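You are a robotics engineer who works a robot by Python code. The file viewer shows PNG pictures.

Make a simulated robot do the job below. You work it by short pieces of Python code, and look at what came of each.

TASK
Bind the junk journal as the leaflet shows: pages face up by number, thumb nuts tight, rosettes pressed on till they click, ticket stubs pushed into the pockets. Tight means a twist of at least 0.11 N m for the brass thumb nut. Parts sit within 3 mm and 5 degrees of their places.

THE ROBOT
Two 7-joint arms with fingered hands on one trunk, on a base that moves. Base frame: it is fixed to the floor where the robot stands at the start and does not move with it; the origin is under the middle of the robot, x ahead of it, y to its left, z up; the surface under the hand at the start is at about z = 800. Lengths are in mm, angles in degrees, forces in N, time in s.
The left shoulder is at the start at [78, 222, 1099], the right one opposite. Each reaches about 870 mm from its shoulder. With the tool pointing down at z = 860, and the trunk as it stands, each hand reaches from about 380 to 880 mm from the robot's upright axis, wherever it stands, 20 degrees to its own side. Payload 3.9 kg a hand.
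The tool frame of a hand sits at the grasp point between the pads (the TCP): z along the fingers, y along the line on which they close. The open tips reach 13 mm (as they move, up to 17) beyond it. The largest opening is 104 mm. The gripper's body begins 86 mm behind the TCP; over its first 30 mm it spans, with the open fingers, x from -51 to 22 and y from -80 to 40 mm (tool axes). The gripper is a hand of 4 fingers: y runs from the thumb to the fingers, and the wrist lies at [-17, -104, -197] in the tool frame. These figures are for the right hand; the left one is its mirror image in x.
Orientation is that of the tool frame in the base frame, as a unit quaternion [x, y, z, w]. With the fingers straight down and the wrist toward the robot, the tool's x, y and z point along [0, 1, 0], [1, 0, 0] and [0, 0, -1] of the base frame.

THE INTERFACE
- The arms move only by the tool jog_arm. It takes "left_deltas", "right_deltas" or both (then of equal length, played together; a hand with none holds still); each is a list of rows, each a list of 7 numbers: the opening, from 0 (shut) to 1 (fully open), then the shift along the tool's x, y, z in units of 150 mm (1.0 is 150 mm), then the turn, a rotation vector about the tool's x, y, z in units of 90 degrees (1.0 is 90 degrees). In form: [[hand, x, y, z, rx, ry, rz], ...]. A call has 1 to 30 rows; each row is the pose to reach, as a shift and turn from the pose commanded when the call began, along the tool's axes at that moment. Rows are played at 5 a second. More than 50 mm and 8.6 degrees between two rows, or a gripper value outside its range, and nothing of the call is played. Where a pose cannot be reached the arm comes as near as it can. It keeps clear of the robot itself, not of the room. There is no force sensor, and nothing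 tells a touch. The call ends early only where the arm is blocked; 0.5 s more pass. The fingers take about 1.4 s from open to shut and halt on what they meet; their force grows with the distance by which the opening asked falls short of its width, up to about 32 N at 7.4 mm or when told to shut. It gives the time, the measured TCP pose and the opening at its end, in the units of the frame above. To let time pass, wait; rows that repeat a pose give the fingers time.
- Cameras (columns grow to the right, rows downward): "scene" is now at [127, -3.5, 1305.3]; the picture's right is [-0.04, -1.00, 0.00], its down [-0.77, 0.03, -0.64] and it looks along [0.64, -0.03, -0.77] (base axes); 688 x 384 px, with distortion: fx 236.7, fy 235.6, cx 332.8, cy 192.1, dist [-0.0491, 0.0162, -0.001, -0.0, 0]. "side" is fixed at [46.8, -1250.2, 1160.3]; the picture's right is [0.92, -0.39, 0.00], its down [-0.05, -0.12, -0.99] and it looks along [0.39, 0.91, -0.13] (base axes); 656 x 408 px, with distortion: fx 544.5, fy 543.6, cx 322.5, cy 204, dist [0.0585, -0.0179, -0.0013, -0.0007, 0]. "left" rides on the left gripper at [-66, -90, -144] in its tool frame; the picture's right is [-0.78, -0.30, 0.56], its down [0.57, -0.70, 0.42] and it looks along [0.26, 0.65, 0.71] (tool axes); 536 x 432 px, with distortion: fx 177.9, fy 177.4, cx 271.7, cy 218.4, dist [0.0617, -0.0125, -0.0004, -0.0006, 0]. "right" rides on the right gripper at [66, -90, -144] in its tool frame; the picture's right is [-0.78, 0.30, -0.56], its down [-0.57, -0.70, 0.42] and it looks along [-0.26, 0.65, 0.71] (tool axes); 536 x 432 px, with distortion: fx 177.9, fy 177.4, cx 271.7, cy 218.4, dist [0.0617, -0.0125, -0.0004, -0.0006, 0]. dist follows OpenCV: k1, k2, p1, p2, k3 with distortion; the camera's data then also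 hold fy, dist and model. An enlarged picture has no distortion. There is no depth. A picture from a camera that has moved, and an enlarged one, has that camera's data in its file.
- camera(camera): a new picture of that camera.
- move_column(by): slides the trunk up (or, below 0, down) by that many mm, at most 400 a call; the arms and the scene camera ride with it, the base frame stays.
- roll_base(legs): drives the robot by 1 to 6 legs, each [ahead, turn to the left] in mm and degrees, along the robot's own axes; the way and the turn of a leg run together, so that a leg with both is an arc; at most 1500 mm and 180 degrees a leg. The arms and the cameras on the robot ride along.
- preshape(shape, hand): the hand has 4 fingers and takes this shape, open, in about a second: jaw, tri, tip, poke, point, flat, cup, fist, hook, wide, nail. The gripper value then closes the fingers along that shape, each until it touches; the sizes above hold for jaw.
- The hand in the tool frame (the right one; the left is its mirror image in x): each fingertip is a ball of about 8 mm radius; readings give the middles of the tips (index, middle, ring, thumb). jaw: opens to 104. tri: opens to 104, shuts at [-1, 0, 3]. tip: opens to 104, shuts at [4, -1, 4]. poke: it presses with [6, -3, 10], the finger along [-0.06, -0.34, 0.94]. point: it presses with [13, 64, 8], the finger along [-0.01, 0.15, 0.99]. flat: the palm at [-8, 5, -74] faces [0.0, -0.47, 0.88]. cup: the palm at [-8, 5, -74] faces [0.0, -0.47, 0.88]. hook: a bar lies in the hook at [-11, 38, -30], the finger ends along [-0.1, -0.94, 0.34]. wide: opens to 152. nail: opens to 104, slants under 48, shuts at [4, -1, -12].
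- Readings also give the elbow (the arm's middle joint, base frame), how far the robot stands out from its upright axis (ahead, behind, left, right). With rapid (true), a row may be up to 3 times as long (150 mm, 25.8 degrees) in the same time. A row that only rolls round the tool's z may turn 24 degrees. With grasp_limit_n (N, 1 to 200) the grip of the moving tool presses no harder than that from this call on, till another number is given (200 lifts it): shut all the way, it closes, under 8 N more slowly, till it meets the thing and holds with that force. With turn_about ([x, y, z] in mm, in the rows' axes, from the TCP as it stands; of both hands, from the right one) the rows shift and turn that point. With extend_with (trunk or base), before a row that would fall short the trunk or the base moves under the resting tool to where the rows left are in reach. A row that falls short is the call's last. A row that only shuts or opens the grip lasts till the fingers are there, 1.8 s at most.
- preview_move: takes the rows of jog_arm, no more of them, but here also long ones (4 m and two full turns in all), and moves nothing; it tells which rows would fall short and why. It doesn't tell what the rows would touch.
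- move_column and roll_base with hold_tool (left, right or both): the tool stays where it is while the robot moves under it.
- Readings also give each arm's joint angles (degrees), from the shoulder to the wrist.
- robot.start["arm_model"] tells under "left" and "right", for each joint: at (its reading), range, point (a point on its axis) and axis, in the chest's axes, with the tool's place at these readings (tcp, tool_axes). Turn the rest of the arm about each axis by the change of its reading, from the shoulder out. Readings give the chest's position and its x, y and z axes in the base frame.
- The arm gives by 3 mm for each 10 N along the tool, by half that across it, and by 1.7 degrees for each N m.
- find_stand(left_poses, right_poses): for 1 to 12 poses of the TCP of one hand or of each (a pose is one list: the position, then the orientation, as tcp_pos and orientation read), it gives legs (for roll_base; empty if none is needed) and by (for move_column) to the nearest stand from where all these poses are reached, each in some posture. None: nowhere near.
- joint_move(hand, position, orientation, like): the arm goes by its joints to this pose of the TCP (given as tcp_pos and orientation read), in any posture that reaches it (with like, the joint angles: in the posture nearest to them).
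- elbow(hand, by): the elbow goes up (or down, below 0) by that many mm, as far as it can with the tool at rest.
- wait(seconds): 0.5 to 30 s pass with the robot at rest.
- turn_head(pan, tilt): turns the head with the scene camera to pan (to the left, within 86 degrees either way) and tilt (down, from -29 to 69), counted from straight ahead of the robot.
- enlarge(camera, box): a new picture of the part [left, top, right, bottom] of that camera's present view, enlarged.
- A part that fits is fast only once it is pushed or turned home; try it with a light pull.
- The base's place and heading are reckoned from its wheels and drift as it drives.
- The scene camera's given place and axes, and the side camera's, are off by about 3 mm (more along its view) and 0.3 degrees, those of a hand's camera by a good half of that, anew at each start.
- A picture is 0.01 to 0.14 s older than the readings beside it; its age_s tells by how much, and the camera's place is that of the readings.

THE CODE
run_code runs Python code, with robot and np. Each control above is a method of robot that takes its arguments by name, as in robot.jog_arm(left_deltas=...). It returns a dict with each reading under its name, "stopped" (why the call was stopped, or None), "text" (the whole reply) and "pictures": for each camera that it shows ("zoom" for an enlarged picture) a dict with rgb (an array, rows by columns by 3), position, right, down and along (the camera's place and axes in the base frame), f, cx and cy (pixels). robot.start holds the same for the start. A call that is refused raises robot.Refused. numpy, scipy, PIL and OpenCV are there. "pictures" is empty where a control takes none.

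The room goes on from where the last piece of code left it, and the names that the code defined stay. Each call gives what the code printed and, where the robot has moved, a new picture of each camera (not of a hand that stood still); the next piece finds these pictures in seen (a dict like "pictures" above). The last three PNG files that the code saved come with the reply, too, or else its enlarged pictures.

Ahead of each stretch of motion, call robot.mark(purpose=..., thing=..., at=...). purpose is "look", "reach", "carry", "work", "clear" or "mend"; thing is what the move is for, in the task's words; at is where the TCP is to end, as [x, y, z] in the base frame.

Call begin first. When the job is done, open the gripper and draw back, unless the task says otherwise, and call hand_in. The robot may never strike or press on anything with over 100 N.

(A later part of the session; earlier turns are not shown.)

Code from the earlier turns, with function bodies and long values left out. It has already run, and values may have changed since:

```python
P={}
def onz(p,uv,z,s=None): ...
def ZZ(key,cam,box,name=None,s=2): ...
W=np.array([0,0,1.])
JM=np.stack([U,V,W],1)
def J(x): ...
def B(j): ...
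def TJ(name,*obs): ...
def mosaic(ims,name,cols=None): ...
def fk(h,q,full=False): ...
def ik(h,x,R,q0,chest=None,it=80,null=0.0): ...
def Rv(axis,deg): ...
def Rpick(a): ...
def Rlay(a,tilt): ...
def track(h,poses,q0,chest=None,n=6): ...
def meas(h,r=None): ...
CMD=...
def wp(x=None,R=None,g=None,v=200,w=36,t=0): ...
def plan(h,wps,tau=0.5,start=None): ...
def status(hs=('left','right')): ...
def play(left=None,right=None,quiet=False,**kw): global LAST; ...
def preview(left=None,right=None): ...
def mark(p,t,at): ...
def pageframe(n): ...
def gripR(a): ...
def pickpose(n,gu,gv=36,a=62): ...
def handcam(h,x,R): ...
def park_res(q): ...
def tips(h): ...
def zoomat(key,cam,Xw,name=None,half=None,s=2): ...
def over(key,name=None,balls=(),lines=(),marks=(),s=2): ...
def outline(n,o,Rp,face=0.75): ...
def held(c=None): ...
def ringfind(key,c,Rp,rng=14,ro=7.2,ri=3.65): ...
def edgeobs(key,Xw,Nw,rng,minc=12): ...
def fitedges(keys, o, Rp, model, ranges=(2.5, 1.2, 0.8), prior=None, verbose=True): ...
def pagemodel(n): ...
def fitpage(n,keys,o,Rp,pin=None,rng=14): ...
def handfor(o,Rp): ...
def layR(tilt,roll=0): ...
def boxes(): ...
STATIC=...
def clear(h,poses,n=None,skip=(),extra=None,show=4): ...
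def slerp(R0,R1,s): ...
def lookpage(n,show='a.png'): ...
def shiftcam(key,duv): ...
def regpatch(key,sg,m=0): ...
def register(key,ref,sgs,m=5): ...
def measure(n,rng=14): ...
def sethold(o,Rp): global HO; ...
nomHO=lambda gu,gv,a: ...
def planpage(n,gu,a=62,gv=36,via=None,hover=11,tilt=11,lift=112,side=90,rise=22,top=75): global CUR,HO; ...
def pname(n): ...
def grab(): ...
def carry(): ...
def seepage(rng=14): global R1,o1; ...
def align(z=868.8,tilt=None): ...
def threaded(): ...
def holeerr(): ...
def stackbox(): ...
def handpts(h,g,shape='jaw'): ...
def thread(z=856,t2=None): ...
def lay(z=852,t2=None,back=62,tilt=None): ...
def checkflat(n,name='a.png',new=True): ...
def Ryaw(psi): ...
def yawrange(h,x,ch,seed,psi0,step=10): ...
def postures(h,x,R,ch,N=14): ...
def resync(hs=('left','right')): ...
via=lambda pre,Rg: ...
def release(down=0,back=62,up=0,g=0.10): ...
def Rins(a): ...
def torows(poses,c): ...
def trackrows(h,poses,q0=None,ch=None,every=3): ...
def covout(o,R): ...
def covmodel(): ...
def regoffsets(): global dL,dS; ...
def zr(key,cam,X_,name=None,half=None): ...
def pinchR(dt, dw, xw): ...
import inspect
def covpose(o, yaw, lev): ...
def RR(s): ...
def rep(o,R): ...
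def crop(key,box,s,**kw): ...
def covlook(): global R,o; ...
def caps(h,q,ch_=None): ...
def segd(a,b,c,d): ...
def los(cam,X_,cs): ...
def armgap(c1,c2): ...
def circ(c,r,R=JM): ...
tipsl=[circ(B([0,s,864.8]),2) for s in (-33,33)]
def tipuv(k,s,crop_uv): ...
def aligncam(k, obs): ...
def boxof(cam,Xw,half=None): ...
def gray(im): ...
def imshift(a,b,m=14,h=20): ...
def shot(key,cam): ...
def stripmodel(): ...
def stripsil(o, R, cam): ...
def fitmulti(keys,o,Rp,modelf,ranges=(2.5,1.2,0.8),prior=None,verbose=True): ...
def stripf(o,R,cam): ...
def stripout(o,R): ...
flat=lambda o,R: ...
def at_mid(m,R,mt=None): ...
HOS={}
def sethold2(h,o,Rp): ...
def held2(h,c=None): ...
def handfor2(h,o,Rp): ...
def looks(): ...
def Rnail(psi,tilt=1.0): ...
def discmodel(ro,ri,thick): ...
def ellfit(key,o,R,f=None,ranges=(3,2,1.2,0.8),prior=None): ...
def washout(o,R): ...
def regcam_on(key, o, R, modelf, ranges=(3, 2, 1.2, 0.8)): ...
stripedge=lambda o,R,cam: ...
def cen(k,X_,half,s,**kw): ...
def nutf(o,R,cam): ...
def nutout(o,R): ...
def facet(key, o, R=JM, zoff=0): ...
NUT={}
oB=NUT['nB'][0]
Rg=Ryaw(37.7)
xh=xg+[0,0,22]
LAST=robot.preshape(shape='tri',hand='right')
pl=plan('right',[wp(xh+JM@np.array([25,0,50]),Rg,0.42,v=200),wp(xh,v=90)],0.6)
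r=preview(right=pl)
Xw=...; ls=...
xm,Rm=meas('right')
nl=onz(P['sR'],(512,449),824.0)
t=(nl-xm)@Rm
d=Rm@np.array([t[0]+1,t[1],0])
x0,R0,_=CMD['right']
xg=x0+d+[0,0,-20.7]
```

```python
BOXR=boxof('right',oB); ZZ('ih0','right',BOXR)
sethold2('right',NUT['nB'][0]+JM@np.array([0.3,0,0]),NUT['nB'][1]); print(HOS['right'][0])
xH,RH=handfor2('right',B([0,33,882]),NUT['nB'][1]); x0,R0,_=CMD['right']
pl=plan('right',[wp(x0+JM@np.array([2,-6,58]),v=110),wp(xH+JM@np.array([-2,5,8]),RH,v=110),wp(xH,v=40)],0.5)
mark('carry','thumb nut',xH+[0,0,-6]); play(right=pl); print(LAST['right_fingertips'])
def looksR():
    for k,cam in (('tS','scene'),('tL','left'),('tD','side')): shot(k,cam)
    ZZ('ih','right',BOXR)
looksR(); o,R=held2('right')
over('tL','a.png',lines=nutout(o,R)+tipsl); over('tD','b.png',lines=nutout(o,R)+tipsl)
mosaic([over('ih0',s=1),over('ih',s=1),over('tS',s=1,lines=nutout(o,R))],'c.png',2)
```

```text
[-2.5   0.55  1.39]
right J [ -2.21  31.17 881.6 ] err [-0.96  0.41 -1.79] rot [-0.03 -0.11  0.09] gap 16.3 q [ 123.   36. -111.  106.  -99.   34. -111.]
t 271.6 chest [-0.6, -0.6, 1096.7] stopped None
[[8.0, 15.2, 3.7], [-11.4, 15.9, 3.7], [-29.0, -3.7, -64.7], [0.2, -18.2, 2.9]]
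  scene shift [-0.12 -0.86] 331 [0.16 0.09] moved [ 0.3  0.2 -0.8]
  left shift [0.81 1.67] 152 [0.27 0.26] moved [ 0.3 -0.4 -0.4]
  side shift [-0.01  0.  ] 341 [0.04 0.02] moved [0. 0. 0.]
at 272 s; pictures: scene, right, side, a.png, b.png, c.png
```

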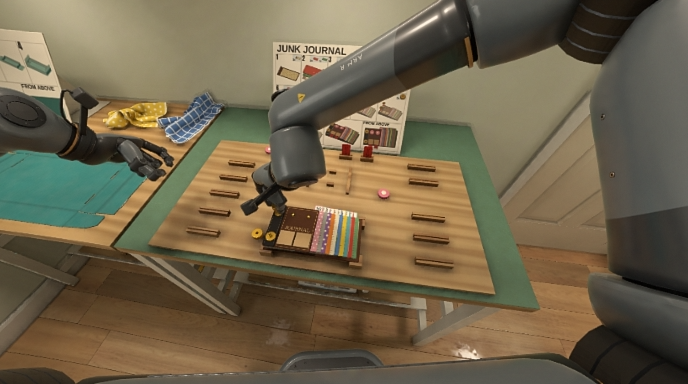

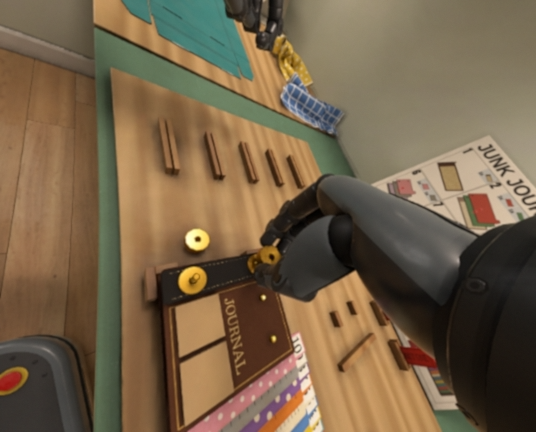

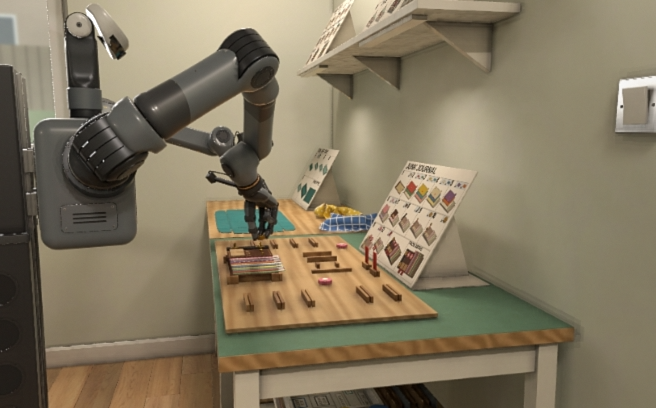

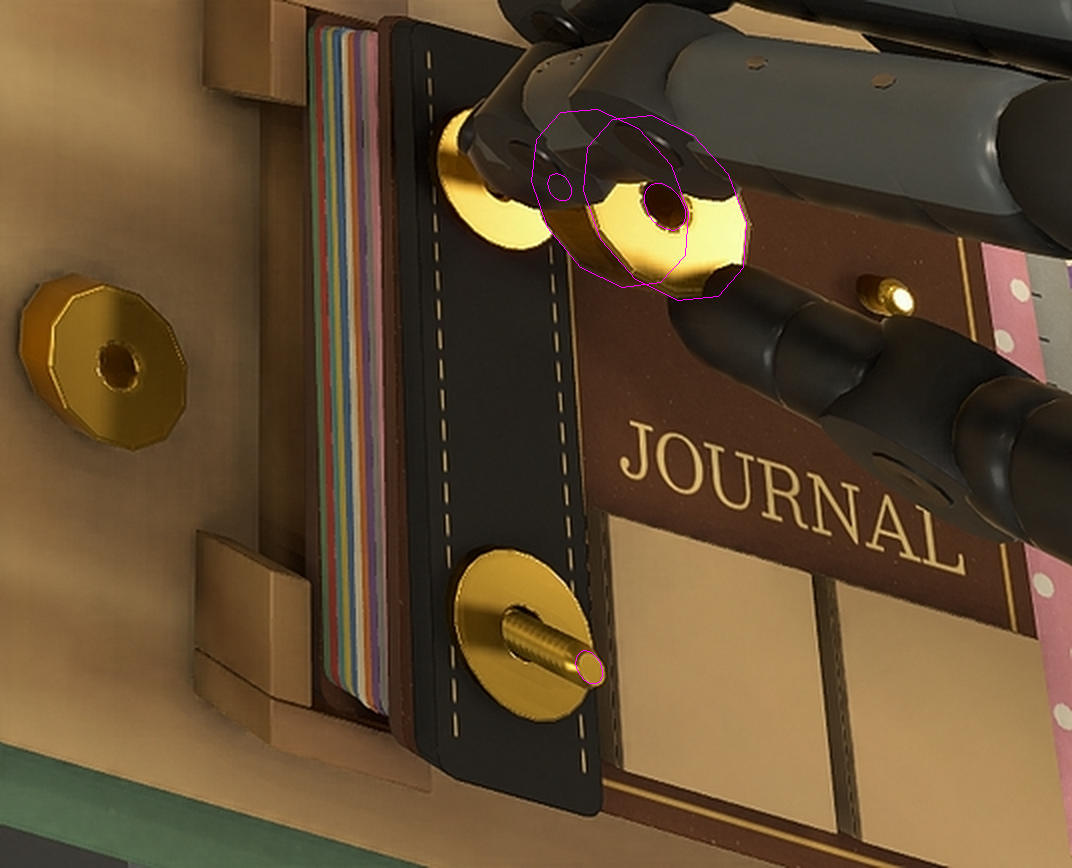

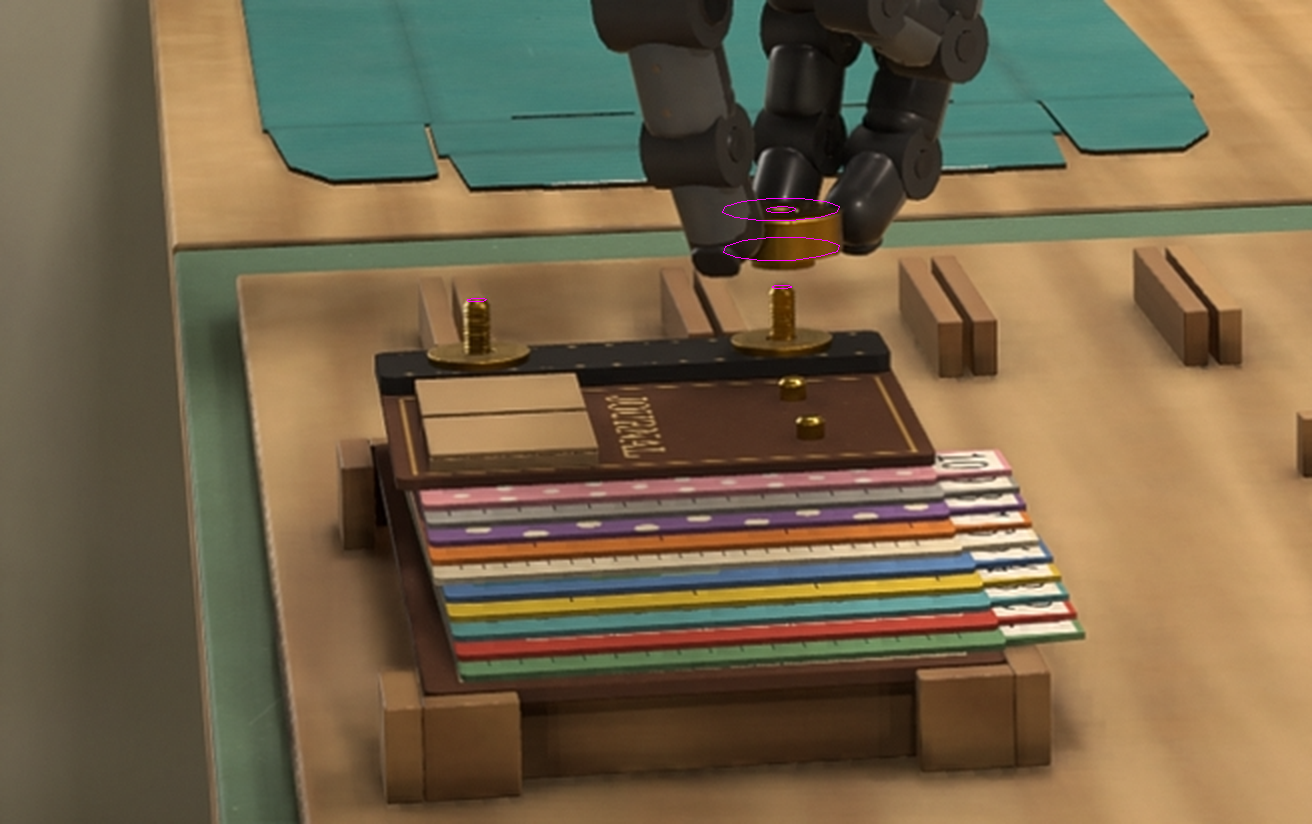

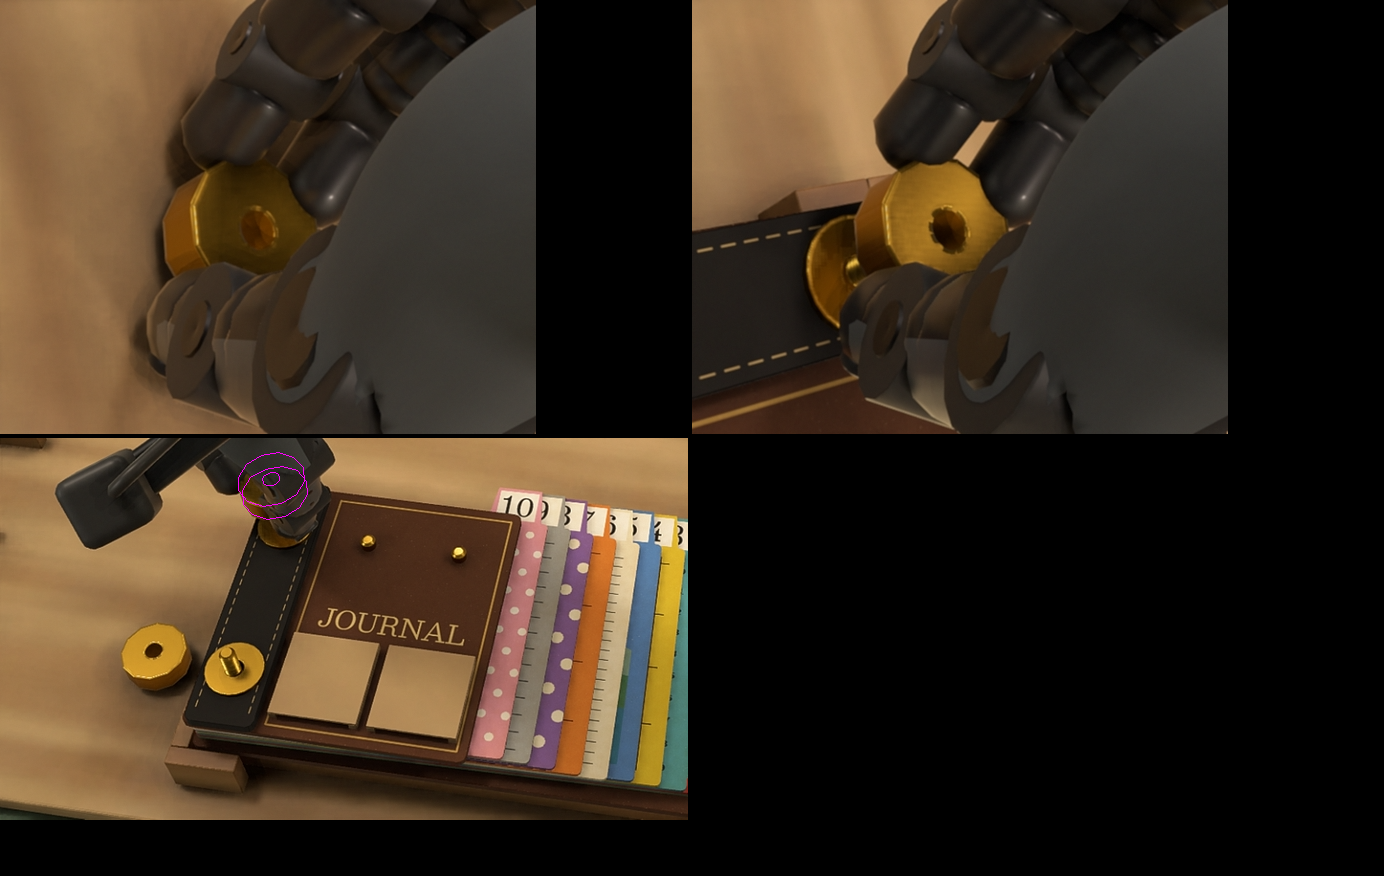

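```python
o1,R1=fitmulti(['tL','tD','tS'],o,R,nutf,ranges=(1.5,1,0.6),prior=lambda o_,R_: R_[:2,2]*60); rep(o1,R1)
xm,Rm=meas('right')
oh,Rh=fitmulti(['ih'],onz(P['ih'],(514,459),xm[2]-0.3),R,nutf,ranges=(1.5,1,0.6),prior=lambda o_,R_: np.r_[(o_[2]-xm[2]+0.3)*2]); print('hand cam: nut in tool',(oh-xm)@Rm,'normal',Rm.T@Rh[:,2])
d=B([0,33,0])-np.r_[o1[:2],0]; d[2]=0; print(JM.T@d)
if np.linalg.norm(d)<1.5:
    x0,R0,_=CMD['right']; xb=x0+d+[0,0,(864.8+12.4-3)-o1[2]]
    mark('work','thumb nut',xb)
    play(right=plan('right',[wp(x0+d+[0,0,-2.5],v=12),wp(xb,v=10)],0.3)); print(LAST['right_fingertips'])
    looksR(); o,R=B([0,33,874.2]),R
    mosaic([cen('tD',B([0,33,866]),300,6,lines=nutout(o,R)),cen('tL',B([0,33,866]),300,4,lines=nutout(o,R)),over('ih',s=1)],'a.png',3)
```

```text
fit [('tL', 36, 0.13), ('tD', 25, 0.08), ('tS', 21, 0.08)]
o [  0.09  33.18 881.79] rot [-0.04 -0.03 13.97] holeN [  8.06   1.16 881.81] holeF [ -7.88  65.21 881.76]
 fit [('ih', 37, 0.16)]
hand cam: nut in tool [-2.2  -1.65  0.3 ] normal [-0.06  0.01 -1.  ]
[-0.09 -0.18  0.  ]
right J [ -0.25  30.52 874.1 ] err [ 1.08 -0.05 -1.71] rot [ 0.08 -0.14  0.2 ] gap 15.1 q [ 122.   35. -111.  106. -101.   34. -110.]
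t 273.3 chest [-0.6, -0.7, 1096.7] stopped None
[[8.4, 12.7, 4.8], [-11.3, 14.9, 4.1], [-29.0, -3.7, -64.7], [0.2, -16.0, 1.9]]
  scene shift [ 0.13 -1.04] 331 [0.16 0.06] moved [ 0.2  0.  -0.8]
  left shift [0.48 1.21] 140 [0.23 0.24] moved [ 0.2 -0.4 -0.2]
  side shift [0.01 0.02] 332 [0.06 0.02] moved [0. 0. 0.]
at 273 s; pictures: scene, right, side, a.png
```

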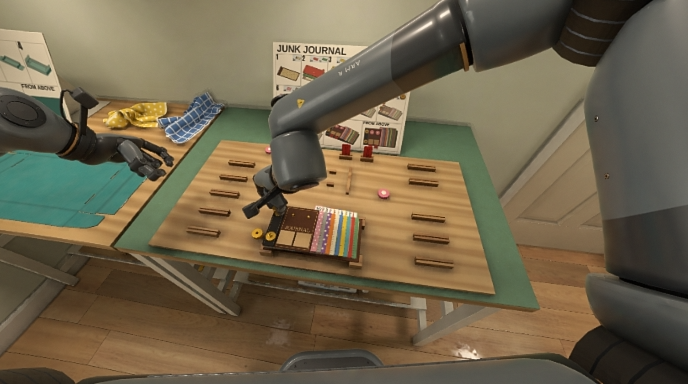

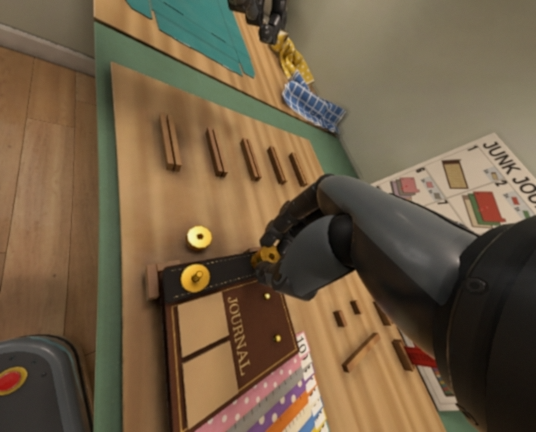

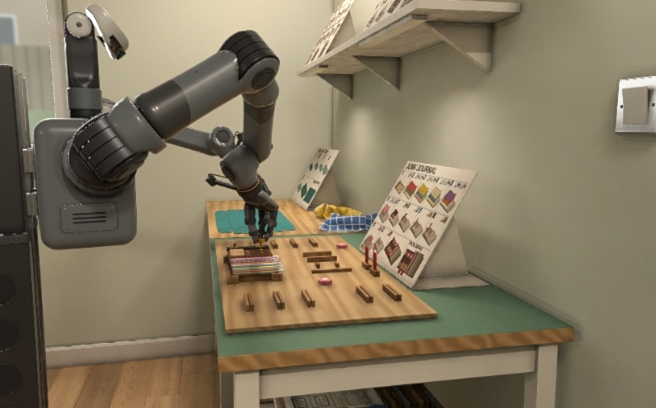

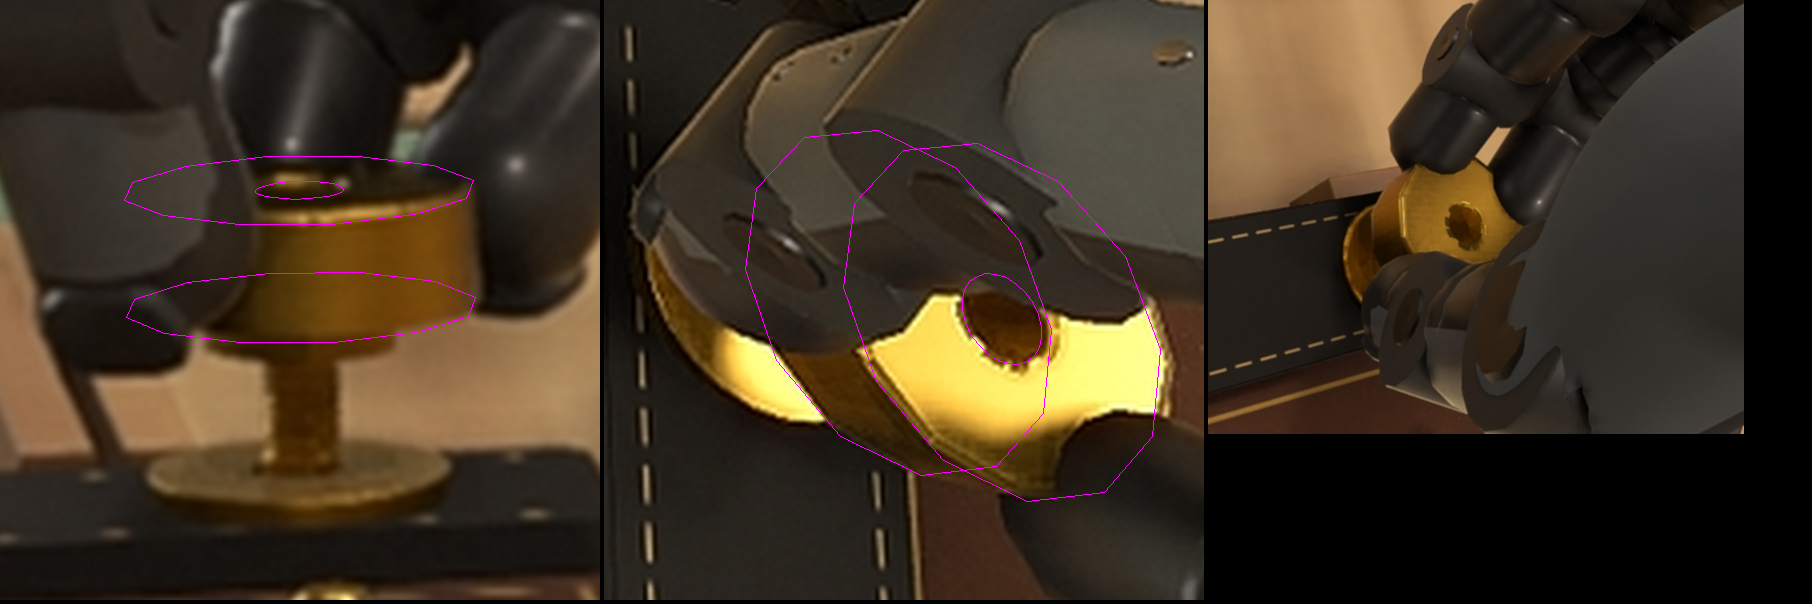

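```python
AX=np.array([-1.8,-1.0,0])
def rollplan(dpsi,dz,g=None,rate=12,start=None,ramp=2):
    x0,R0,g0=start or CMD['right']; g=g0 if g is None else g; c=x0+R0@AX
    n=int(np.ceil(abs(dpsi)/rate))+ramp; w=np.minimum(1,np.minimum(np.arange(1,n+1),np.arange(n,0,-1))/(ramp+1)); s=np.cumsum(w)/w.sum()
    out=[]
    for k in s:
        R=R0@Rv([0,0,1],-dpsi*k); out.append((c-R@AX+np.array([0,0,dz*k]),R,g))
    return out
PSI=37.7
pl=rollplan(-180,-0.5); print(len(pl)); print(np.round(torows(pl,CMD['right']),3)[:4])
try:
    play(right=pl); PSI-=180
    print(LAST['right_fingertips']); looksR()
    mosaic([cen('tD',B([0,33,866]),300,6,lines=nutout(o,R)),cen('tL',B([0,33,866]),300,4,lines=nutout(o,R)),over('ih',s=1)],'a.png',3)
except robot.Refused as e: print('refused',e)
```

```text
17
[[ 0.   -0.    0.    0.    0.    0.    0.04]
 [ 0.   -0.    0.    0.    0.    0.    0.13]
 [ 0.   -0.    0.    0.    0.    0.    0.27]
 [ 0.   -0.01  0.01  0.    0.    0.    0.4 ]]
right J [  2.2   30.48 875.  ] err [-0.35 -1.47 -0.31] rot [ 0.02 -0.36 -0.01] gap 7.4 q [ 108.    3. -113.   46.  -39.  105.   15.]
t 277.4 chest [-0.6, 0.3, 1098.2] stopped None
[[8.2, 11.2, 4.2], [-10.7, 9.8, 4.4], [-29.0, -3.7, -64.7], [0.3, -14.7, 2.8]]
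  scene shift [1.54 2.59] 318 [0.29 0.28] moved [0.7 0.6 0.6]
  left shift [4.07 6.63] 97 [0.81 1.68] moved [ 0.3  0.6 -0.7]
  side shift [-0.16  0.03] 323 [0.84 0.05] moved [0. 0. 0.]
at 278 s; pictures: scene, right, side, a.png
```

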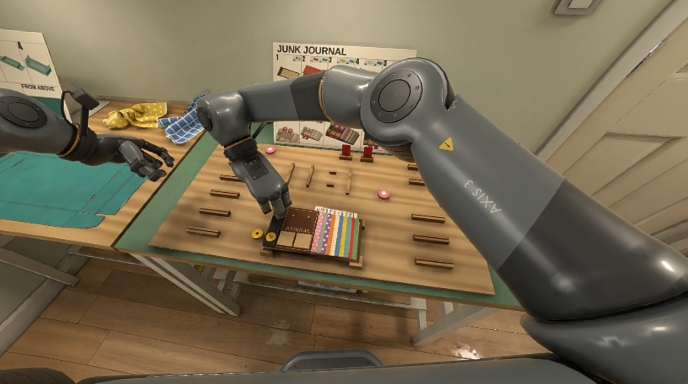

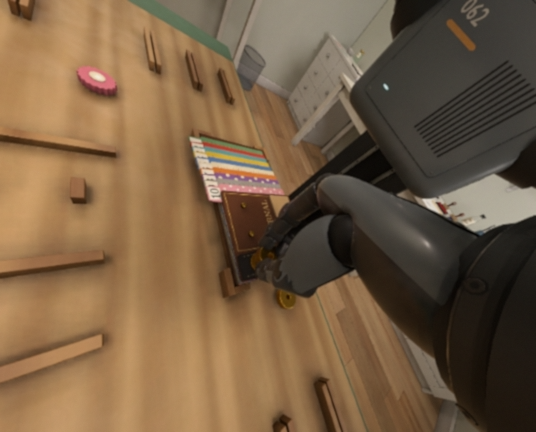

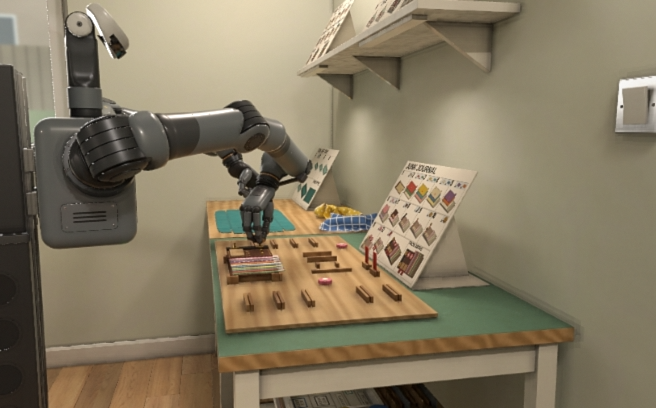

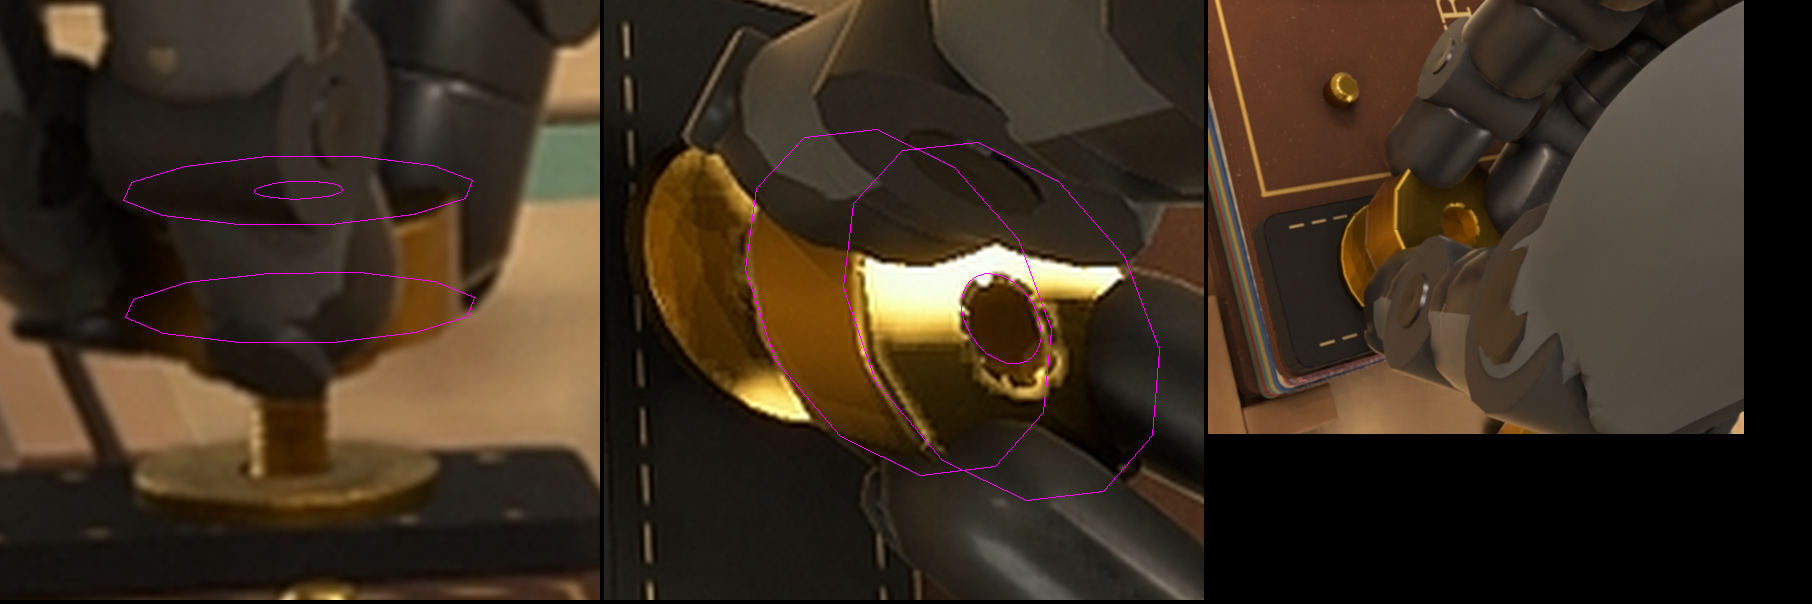

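```python
tp=tips('right'); bl=[(tp[0],7),(tp[1],7),(tp[3],8)]
over('tL','a.png',balls=bl); over('tD','b.png',balls=bl); over('ih','c.png',balls=bl)
print(LAST['text'])
```

```text
clock: 277.4
left_tcp_pos: [503.1, 345.1, 940.0]
left_orientation: [0.487, 0.807, -0.313, 0.118]
left_finger_gap: 32.4
left_shape: nail
left_fingertips: [[-8.8, 22.9, -11.2], [10.8, -2.8, -45.8], [29.5, -6.9, -53.4], [-1.0, -25.1, -13.7]]
left_joint angles: [93.4, 111.9, -108.7, 103.1, -55.1, 47.7, -148.9]
left_elbow: [94.9, 498.5, 1195.3]
right_tcp_pos: [447.7, 108.7, 875.0]
right_orientation: [0.898, -0.441, 0.001, 0.003]
right_finger_gap: 7.4
right_shape: tri
right_fingertips: [[8.2, 11.2, 4.2], [-10.7, 9.8, 4.4], [-29.0, -3.7, -64.7], [0.3, -14.7, 2.8]]
right_joint angles: [107.8, 2.7, -113.1, 46.4, -38.7, 105.4, 14.7]
right_elbow: [351.6, -99.1, 1166.0]
right joints allow a turn about the tool's z of: [190.0, -190.0]
trunk travel left (down, up): [-550.0, 390.0]
robot x, y, heading: [4.3, 0.7, 0.1]
stands out: [622.0, 235.0, 574.0, 297.0]
chest position: [-0.6, 0.3, 1098.2]
chest axes: [[1.0, -0.0004, -0.0004], [0.0004, 1.0, -0.0005], [0.0004, 0.0005, 1.0]]
head pan, tilt: [-2.5, 50.1]
at 278 s; pictures: a.png, b.png, c.png
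```

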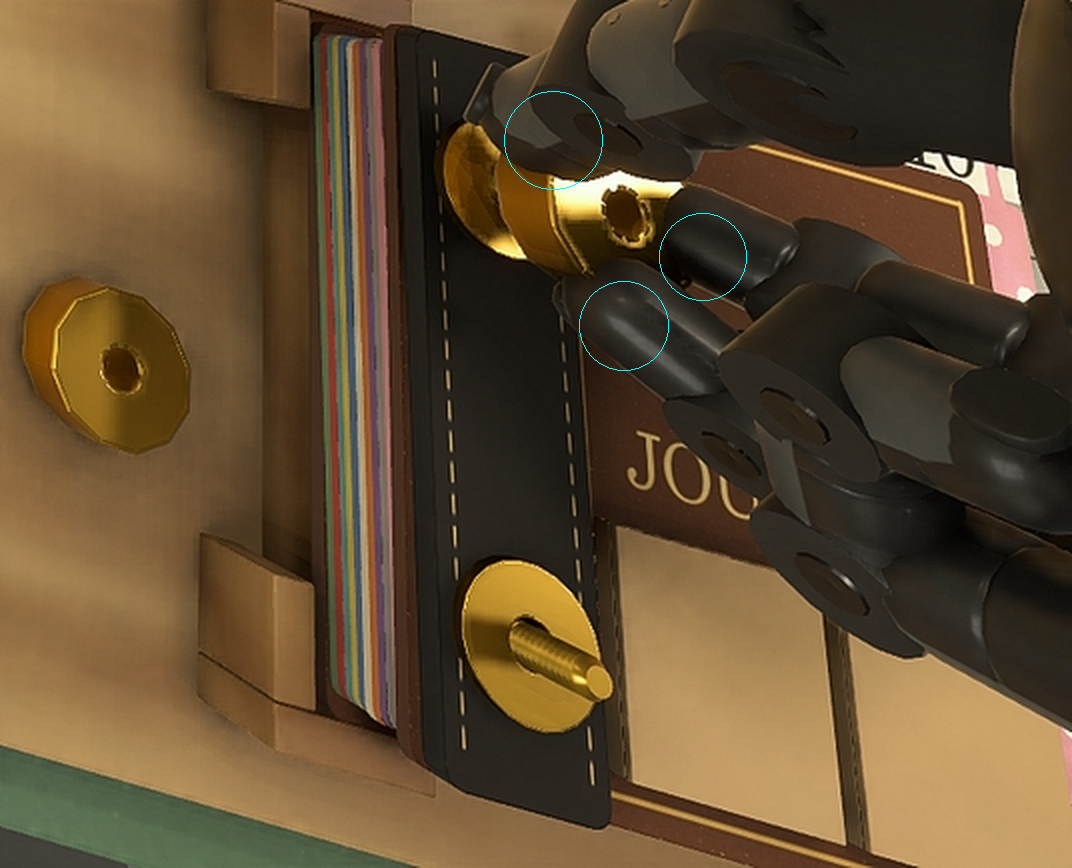

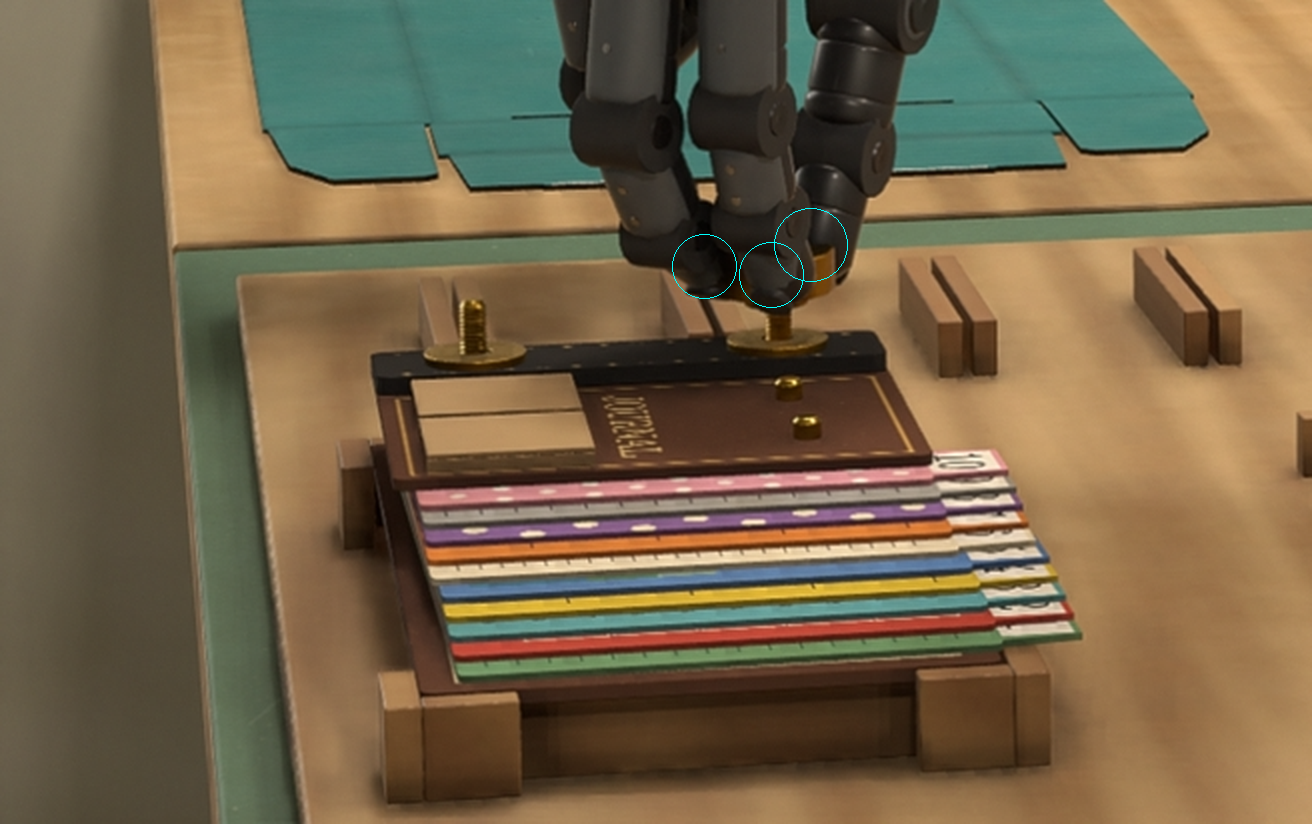

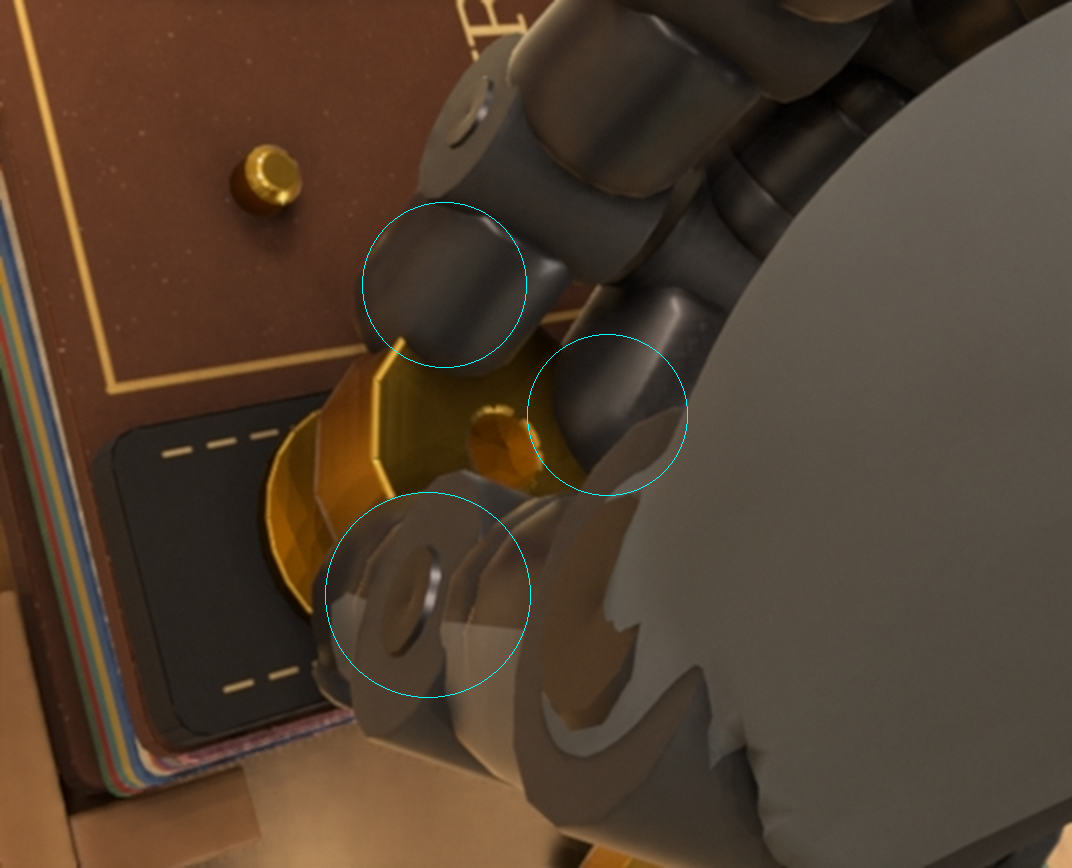

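```python
pl=rollplan(-240,-0.85)
r=preview(right=pl)
if 'every row is in reach' in r['text']:
    play(right=pl); PSI-=240
    print(LAST['right_fingertips'],LAST["right joints allow a turn about the tool's z of"]); looksR()
    mosaic([cen('tD',B([0,33,866]),300,6,lines=nutout(o,R)),cen('tL',B([0,33,866]),300,4,lines=nutout(o,R)),over('ih',s=1)],'a.png',3)
```

```text
22 rows: every row is in reach
right fingertips at the last pose, as now bent (base frame): [[463.0, 114.0, 869.0], [456.0, 97.0, 870.0], [435.0, 85.0, 939.0], [437.0, 116.0, 871.0]]
right J [ -1.    32.32 872.3 ] err [-0.05 -0.29 -2.16] rot [ 0.08 -0.08 -0.03] gap 4.5 q [ 139.   14. -116.  115.   92.  -59.  142.]
t 282.7 chest [0.0, 0.8, 1096.9] stopped None
[[7.8, 10.7, 5.0], [-11.3, 11.0, 4.2], [-29.0, -3.7, -64.7], [0.9, -14.3, 2.2]] [0.0, -230.0]
  scene shift [ 1.29 -0.42] 261 [0.11 0.18] moved [ 0.2  0.9 -0.5]
  left shift [2.09 2.1 ] 128 [0.3  0.46] moved [-0.8  1.4  0.4]
  side shift [ 0.08 -0.  ] 313 [0.18 0.04] moved [0. 0. 0.]
at 283 s; pictures: scene, right, side, a.png
```

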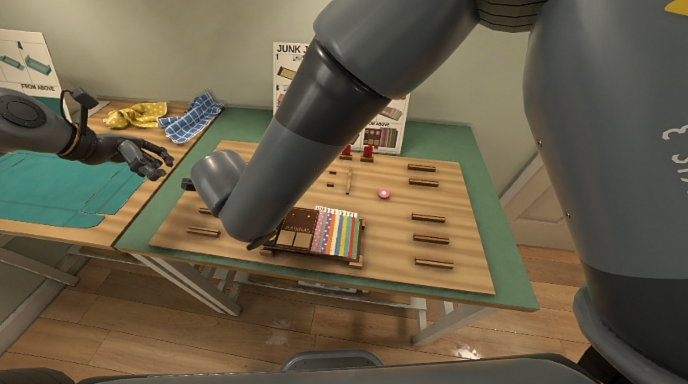

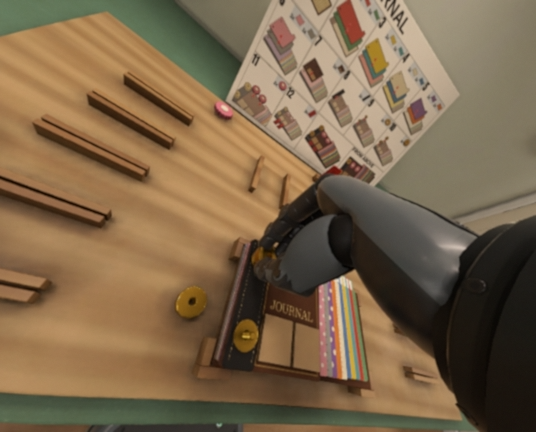

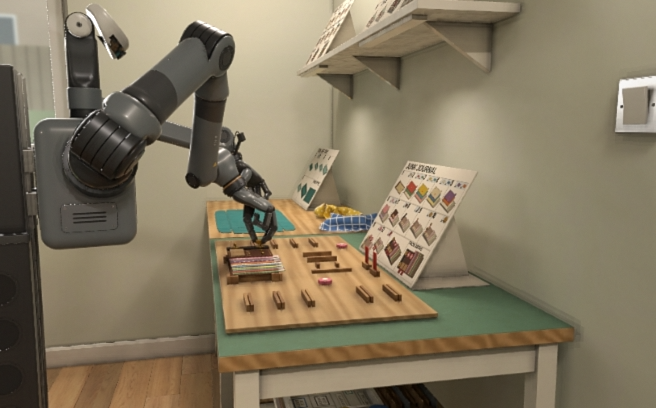

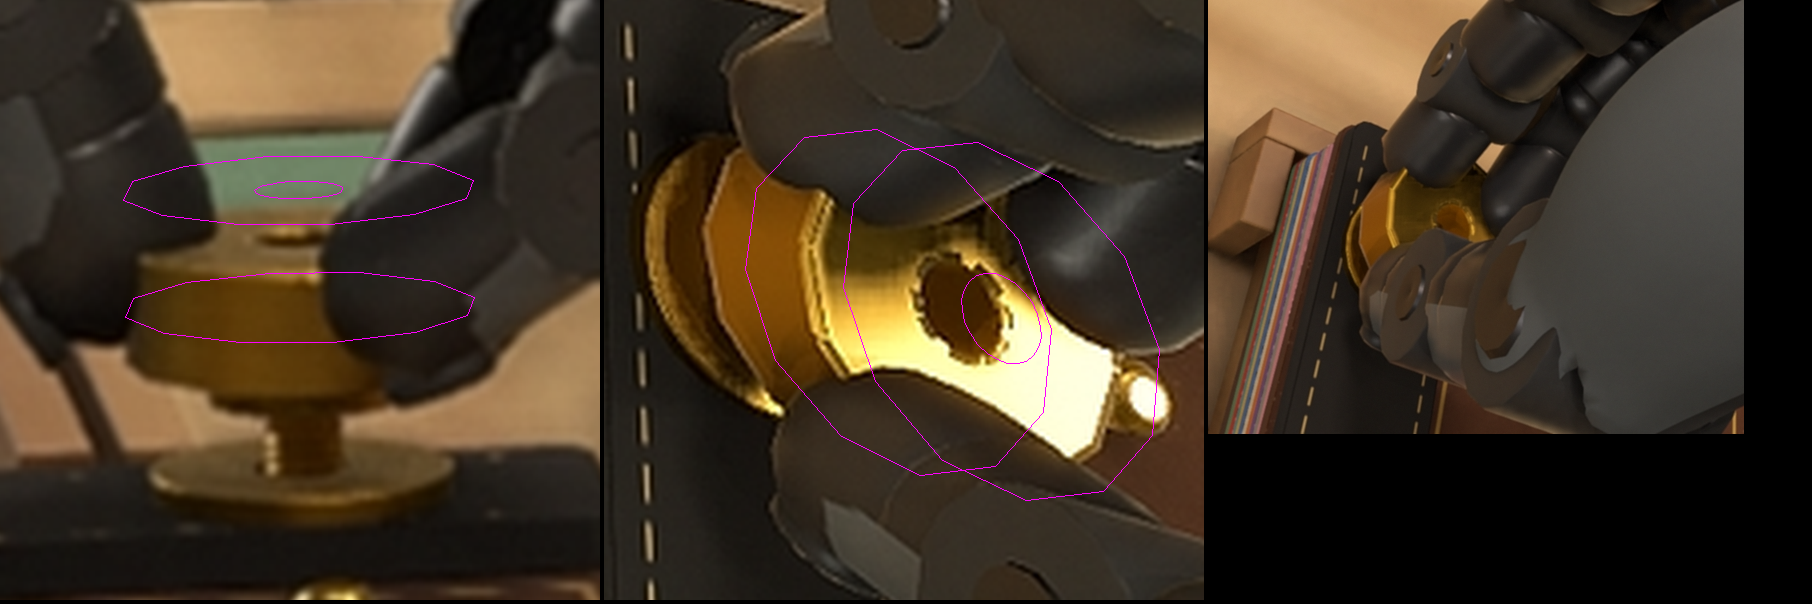

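```python
x0,R0,_=CMD['right']
play(right=[(x0,R0,0.42)],quiet=True)
looksR(); im1=cen('tD',B([0,33,866]),300,6); im2=cen('tL',B([0,33,866]),300,4)
oN,RN=fitmulti(['tL','tD'],B([0,33,870.7]),Rv(W,facet('tL',B([0,33,870.7]))[0])@JM,nutf,ranges=(1.5,1,0.6),prior=lambda o_,R_: R_[:2,2]*5); rep(oN,RN)
pl=rollplan(420,oN[2]+1.6-x0[2],rate=23,ramp=1); r=preview(right=pl)
if 'every row is in reach' in r['text'] and abs(oN[2]-870.7)<1.2:
    play(right=pl); PSI+=420; looksR()
    mosaic([im1,im2,over('ih',s=1),cen('tD',B([0,33,866]),300,6,lines=nutout(oN,RN)),cen('tL',B([0,33,866]),300,4,lines=nutout(oN,RN))],'a.png',3)
    xm,Rm=meas('right'); print('nut in tool (reading)',(oN-xm)@Rm,'facet',facet('tL',oN),facet('ih',oN))
```

```text
scene shift [ 0.69 -1.09] 259 [0.1  0.12] moved [ 0.2  0.2 -0.5]
  left shift [0.78 0.62] 109 [0.18 0.56] moved [-0.1 -0.1 -1.2]
  side shift [0.31 0.03] 311 [0.32 0.04] moved [0. 0. 0.]
 fit [('tL', 54, 0.08), ('tD', 31, 0.09)]
o [ -0.31  33.33 870.53] rot [ 0.04 -0.27  9.38] holeN [  5.07   0.77 870.52] holeF [ -5.69  65.89 870.54]
20 rows: every row is in reach
right fingertips at the last pose, as now bent (base frame): [[466.0, 137.0, 868.0], [478.0, 122.0, 868.0], [461.0, 84.0, 927.0], [423.0, 93.0, 869.0]]
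right J [ -0.67  29.53 870.7 ] err [ 0.66 -1.05 -1.43] rot [ 0.27 -0.31  0.5 ] gap 44.4 q [ 121.   35. -111.  106. -103.   34. -109.]
t 288.7 chest [0.2, 0.2, 1098.8] stopped None
  scene shift [-0.04  1.59] 327 [0.15 0.16] moved [0.2 0.4 1.3]
  left shift [0.87 1.  ] 117 [0.16 0.38] moved [ 0.   0.1 -1.4]
  side shift [0.31 0.04] 318 [0.32 0.04] moved [0. 0. 0.]
nut in tool (reading) [-3.11  2.22  0.19] facet (np.float64(8.357841381985953), np.float64(0.14693917331519138), np.int64(110)) (np.float64(14.747231587220845), np.float64(0.13914035773388003), np.int64(98))
at 289 s; pictures: scene, right, side, a.png
```

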